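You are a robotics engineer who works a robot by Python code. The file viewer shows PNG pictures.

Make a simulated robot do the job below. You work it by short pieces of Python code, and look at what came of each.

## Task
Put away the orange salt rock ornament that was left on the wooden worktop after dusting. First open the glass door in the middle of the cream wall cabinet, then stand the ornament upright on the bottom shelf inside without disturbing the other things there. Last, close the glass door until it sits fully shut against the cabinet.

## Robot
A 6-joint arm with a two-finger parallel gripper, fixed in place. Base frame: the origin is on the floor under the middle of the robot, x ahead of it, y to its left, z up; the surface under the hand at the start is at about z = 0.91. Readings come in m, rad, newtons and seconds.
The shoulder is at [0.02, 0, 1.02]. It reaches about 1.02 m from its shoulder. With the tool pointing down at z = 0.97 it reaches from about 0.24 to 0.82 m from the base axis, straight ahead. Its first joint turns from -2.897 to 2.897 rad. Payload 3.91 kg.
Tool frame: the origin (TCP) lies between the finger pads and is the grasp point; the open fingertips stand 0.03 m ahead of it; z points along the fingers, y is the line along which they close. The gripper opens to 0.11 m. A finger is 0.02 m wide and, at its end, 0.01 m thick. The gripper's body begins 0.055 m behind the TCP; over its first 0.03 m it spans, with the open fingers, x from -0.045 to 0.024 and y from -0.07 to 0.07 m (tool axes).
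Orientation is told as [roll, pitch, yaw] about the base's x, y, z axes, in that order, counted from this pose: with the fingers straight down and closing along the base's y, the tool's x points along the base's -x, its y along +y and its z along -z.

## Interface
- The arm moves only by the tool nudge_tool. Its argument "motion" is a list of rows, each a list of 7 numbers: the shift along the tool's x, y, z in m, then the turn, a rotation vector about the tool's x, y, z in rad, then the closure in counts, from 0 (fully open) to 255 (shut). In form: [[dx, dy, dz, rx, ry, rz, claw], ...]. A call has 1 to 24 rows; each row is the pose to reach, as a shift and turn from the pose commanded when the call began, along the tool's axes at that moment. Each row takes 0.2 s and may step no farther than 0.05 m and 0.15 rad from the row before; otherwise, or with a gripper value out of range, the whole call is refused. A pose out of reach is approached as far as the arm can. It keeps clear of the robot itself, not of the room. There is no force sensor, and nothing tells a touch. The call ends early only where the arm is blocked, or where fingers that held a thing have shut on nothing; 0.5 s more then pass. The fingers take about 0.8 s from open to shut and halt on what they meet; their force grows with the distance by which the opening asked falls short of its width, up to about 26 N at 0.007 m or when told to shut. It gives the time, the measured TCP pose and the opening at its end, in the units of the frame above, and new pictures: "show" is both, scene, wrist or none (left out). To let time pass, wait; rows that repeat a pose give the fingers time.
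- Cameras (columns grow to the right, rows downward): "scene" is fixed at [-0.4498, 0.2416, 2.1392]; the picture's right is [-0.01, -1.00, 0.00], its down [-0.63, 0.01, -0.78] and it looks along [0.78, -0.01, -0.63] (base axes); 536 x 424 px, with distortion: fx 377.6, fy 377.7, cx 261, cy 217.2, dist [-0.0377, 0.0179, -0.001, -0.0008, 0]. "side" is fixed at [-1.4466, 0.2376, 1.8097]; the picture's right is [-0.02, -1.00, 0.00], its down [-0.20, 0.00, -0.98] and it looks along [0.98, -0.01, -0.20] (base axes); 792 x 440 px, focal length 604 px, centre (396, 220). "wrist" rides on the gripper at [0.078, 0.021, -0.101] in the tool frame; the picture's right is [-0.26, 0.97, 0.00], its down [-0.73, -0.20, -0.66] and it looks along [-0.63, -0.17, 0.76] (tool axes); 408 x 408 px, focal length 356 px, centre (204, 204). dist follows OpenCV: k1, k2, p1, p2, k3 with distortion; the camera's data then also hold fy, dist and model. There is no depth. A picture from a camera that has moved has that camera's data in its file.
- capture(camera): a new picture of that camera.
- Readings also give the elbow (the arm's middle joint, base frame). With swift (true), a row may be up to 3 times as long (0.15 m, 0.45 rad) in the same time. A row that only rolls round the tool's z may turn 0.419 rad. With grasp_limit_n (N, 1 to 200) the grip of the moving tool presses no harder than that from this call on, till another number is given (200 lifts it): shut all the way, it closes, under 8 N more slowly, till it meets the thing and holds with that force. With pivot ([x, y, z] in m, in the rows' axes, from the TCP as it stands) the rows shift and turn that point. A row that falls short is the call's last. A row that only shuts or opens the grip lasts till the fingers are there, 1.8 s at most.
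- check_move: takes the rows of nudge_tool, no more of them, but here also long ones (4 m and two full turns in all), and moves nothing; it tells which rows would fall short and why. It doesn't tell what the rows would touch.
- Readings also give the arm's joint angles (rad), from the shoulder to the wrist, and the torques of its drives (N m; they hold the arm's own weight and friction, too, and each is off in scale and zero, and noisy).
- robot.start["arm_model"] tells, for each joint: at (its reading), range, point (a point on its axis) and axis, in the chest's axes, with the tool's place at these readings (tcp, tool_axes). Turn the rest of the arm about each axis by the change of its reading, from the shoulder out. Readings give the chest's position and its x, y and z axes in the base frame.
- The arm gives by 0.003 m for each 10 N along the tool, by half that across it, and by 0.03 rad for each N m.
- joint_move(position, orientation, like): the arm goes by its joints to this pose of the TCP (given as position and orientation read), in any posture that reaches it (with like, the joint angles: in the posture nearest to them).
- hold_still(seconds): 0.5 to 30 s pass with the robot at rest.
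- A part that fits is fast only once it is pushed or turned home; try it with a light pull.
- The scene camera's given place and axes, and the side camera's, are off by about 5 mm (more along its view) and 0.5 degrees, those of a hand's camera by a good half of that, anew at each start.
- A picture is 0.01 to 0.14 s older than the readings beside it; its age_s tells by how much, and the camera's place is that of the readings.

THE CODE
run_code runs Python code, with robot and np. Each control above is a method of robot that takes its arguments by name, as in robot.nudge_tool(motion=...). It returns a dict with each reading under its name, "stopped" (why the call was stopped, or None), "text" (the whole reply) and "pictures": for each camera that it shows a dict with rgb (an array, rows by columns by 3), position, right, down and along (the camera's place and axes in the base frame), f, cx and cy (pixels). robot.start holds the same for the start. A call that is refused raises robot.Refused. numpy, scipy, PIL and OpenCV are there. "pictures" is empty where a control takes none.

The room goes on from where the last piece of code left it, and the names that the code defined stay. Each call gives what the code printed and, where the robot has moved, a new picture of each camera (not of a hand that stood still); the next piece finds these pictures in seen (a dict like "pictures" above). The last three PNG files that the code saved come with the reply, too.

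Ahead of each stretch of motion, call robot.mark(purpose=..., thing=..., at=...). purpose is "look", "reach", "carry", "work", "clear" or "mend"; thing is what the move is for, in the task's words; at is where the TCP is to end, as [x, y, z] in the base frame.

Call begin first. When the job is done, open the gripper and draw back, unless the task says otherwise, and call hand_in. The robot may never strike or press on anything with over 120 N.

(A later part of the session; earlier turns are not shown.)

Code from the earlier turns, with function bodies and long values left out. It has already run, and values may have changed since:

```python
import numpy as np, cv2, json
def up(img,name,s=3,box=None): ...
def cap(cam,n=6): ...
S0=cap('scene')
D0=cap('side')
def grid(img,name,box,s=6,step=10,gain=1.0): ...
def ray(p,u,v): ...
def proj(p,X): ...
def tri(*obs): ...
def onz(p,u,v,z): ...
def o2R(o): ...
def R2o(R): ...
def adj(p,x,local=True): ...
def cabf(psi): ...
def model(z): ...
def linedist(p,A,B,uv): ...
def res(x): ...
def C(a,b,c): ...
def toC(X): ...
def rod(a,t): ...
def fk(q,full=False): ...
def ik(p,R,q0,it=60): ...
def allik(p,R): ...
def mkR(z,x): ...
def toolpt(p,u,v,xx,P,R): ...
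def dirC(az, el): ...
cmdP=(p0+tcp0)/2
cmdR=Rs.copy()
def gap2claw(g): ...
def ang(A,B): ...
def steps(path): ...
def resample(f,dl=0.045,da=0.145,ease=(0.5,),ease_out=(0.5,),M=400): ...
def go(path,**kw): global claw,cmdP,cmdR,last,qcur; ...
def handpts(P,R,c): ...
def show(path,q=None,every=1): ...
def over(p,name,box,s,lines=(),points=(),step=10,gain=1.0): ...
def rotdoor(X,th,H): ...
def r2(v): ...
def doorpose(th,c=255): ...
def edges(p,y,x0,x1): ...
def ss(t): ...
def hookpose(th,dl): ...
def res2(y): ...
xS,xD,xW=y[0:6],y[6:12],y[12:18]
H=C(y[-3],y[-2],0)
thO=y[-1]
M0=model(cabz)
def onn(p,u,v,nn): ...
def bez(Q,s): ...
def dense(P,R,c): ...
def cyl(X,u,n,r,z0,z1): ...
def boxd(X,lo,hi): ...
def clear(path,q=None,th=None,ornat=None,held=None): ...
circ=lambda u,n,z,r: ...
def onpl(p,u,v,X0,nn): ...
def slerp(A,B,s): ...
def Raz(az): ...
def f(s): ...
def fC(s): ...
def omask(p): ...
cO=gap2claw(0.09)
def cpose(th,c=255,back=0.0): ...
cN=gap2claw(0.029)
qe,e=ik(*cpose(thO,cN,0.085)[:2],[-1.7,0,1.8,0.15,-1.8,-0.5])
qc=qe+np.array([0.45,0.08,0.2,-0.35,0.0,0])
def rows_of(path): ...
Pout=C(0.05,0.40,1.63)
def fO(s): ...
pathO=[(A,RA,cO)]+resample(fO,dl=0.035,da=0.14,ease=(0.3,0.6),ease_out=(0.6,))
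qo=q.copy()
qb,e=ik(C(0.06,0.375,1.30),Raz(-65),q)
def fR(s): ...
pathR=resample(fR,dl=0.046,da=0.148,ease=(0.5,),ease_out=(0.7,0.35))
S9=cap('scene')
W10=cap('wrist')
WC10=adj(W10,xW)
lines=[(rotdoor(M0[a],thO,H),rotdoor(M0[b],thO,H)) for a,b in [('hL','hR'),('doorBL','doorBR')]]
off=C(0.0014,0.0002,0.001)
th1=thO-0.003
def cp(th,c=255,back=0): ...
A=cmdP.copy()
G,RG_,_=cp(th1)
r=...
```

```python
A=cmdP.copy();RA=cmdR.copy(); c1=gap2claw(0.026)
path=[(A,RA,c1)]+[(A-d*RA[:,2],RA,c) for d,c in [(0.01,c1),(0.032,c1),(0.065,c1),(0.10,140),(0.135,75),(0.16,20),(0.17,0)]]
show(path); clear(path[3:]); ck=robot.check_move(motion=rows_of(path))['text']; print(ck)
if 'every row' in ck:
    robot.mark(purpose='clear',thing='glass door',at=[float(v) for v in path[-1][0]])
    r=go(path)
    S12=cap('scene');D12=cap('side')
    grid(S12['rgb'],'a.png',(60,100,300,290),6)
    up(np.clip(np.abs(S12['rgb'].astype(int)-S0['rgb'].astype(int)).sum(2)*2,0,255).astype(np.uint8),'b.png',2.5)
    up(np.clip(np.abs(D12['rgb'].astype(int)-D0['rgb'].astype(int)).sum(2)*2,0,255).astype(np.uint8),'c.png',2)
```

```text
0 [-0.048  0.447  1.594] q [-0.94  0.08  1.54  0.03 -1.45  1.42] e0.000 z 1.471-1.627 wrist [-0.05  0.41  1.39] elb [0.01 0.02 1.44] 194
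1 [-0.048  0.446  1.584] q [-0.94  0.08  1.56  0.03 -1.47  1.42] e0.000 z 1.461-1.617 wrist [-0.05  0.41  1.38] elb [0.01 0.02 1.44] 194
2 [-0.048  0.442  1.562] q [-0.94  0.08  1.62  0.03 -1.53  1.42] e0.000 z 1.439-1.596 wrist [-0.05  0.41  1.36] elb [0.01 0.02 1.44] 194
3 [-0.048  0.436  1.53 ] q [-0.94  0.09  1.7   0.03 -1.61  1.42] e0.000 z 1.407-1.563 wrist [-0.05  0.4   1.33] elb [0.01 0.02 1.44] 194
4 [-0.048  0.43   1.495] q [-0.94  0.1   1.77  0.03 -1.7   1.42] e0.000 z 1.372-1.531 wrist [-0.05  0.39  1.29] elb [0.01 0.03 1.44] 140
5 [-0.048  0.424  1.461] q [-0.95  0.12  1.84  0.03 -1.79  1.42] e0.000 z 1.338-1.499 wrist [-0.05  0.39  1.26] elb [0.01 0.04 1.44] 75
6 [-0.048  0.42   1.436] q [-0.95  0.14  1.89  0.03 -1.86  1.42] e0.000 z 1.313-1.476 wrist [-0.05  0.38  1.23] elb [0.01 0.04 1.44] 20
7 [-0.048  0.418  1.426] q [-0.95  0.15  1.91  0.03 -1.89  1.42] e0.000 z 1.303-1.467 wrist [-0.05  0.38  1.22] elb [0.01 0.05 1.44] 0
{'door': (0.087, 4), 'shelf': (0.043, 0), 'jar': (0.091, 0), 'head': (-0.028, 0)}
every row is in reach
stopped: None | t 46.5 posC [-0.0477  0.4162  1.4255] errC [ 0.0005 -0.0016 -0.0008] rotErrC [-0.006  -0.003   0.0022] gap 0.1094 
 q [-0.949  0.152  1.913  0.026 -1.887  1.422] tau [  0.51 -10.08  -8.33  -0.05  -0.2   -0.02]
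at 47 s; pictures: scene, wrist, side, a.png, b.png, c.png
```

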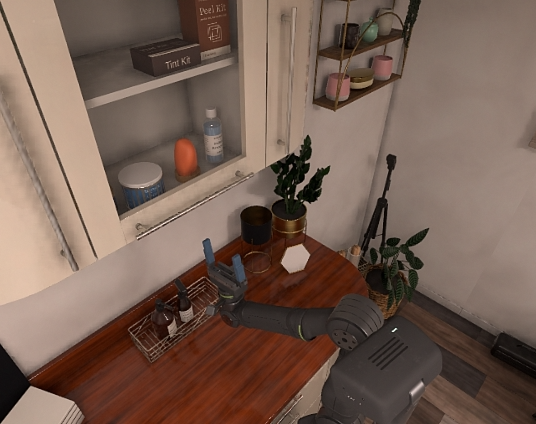

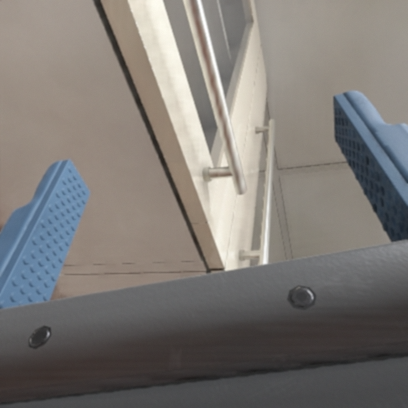

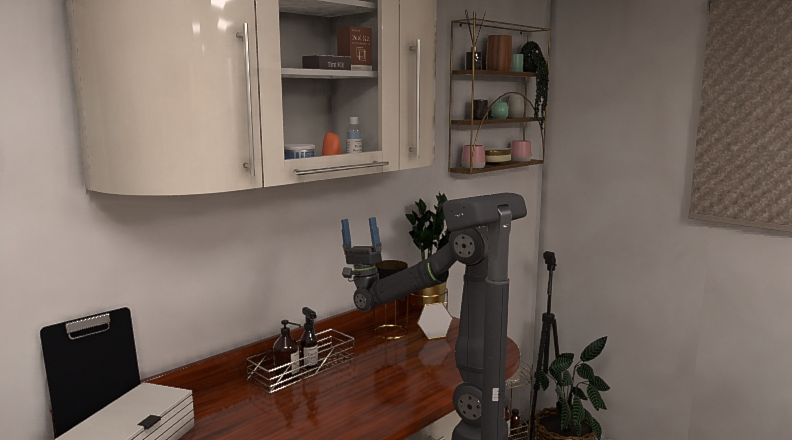

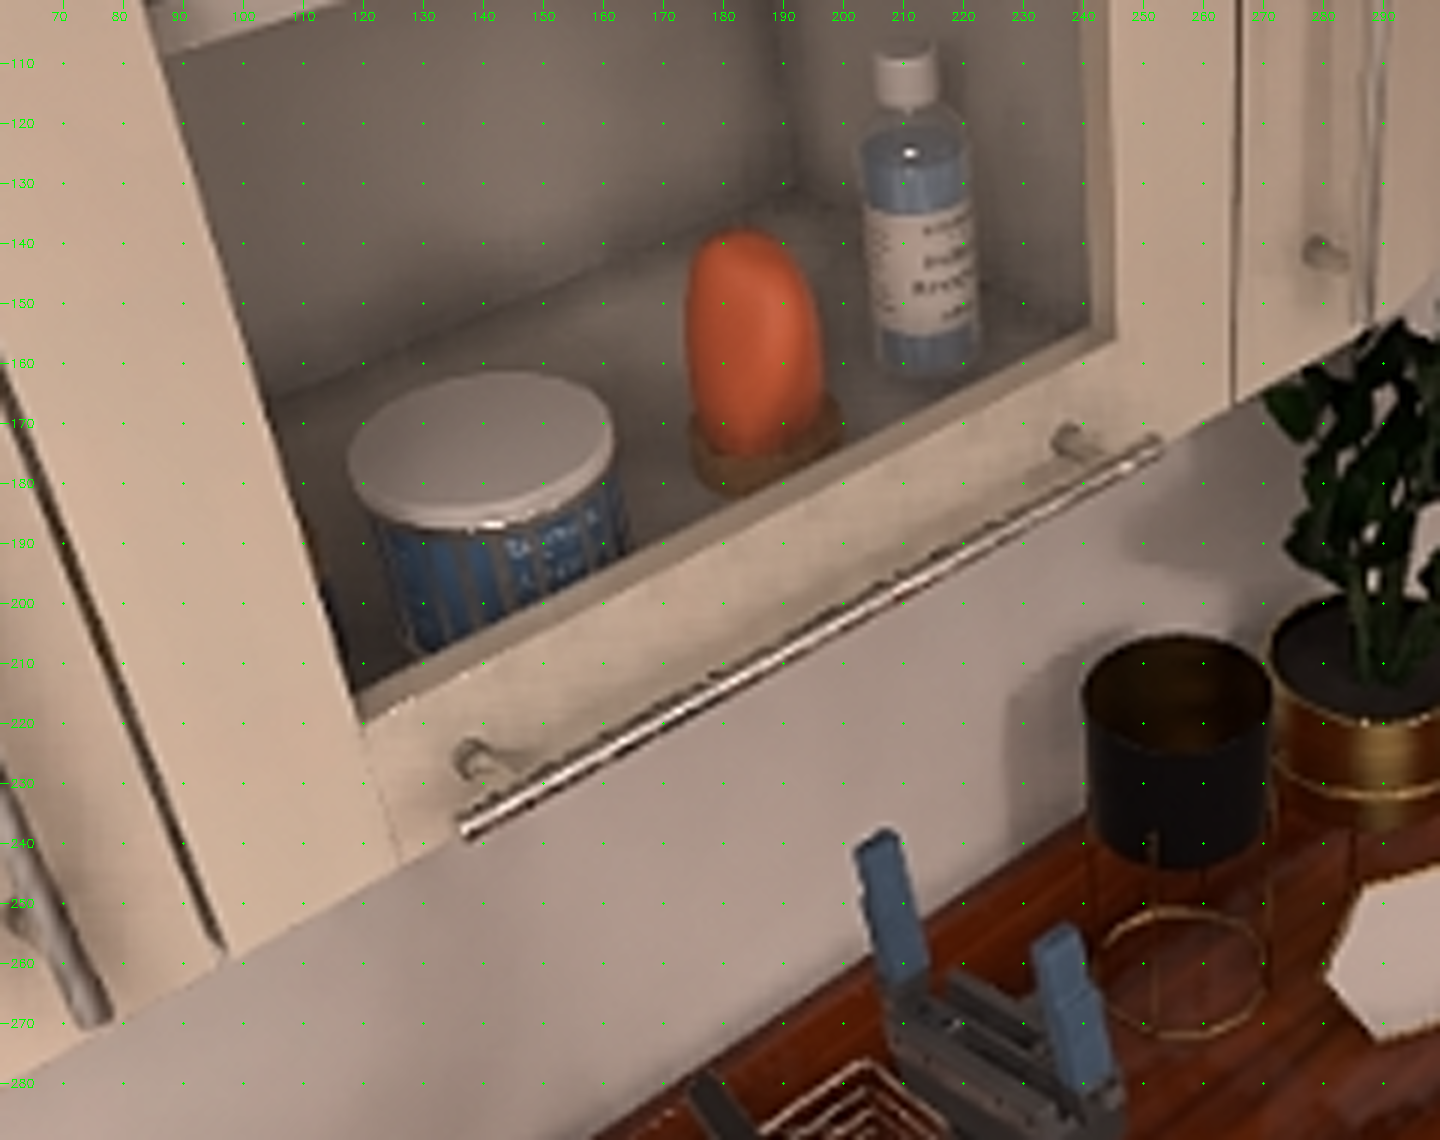

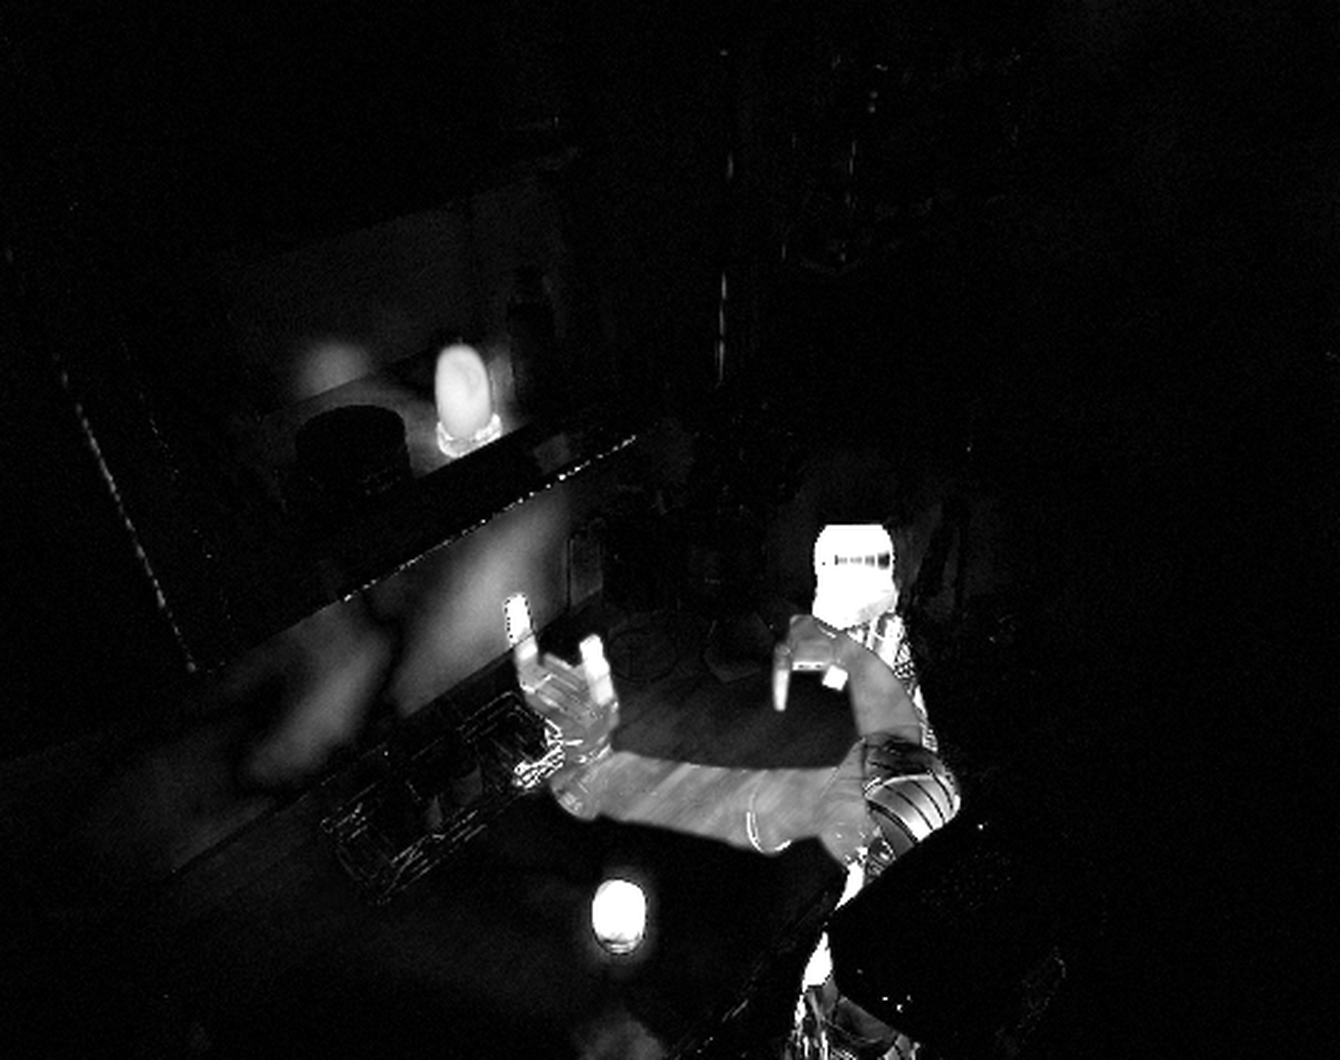

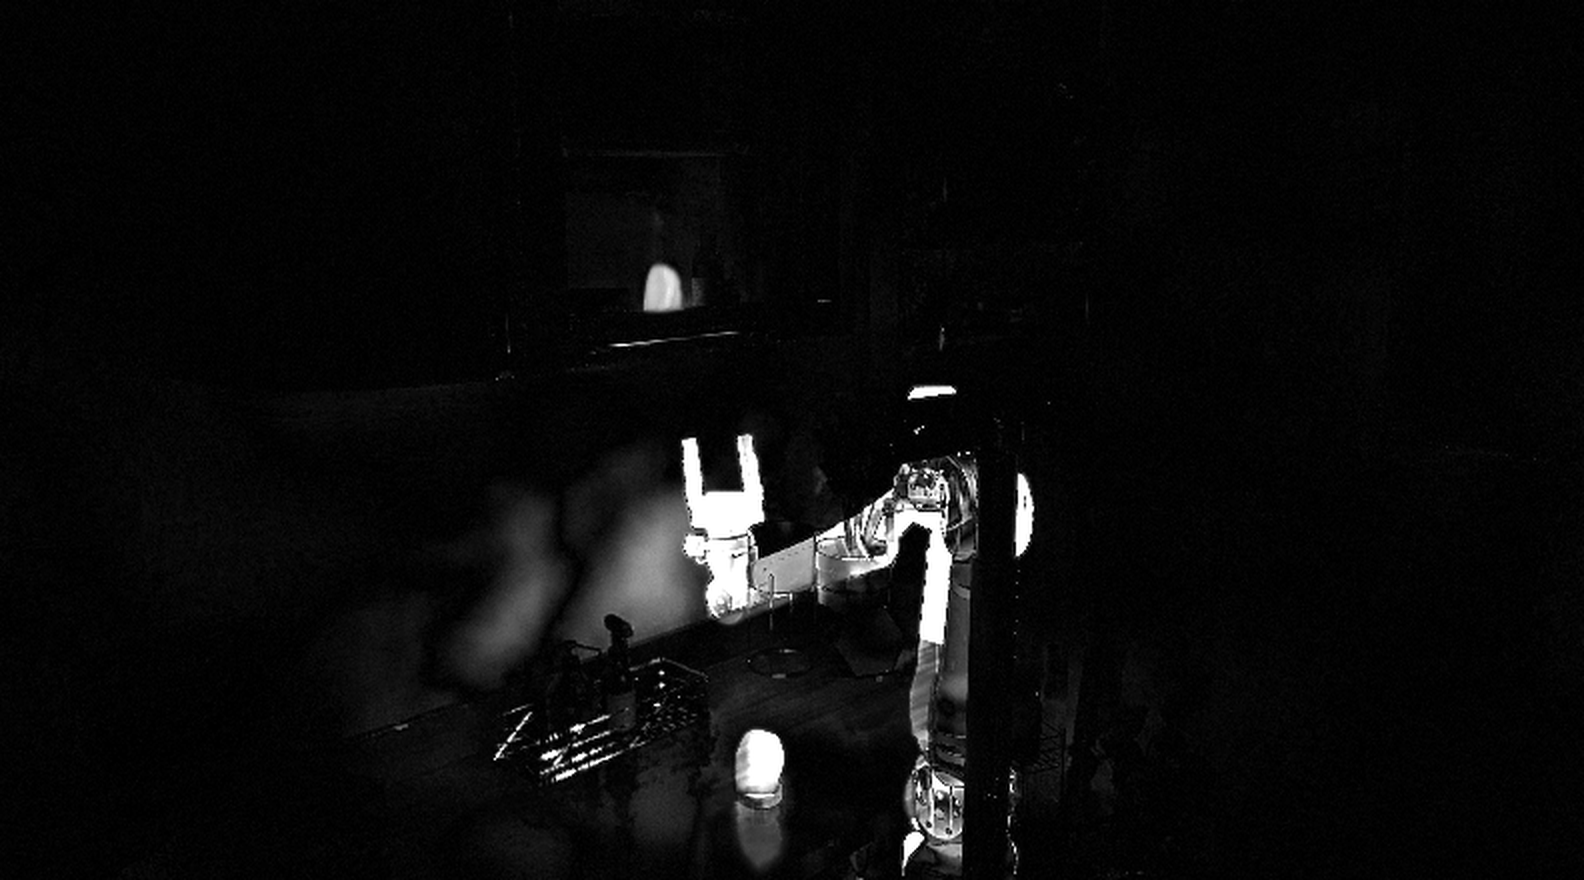

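Request:
hand_in()

```text
Handed in.
```

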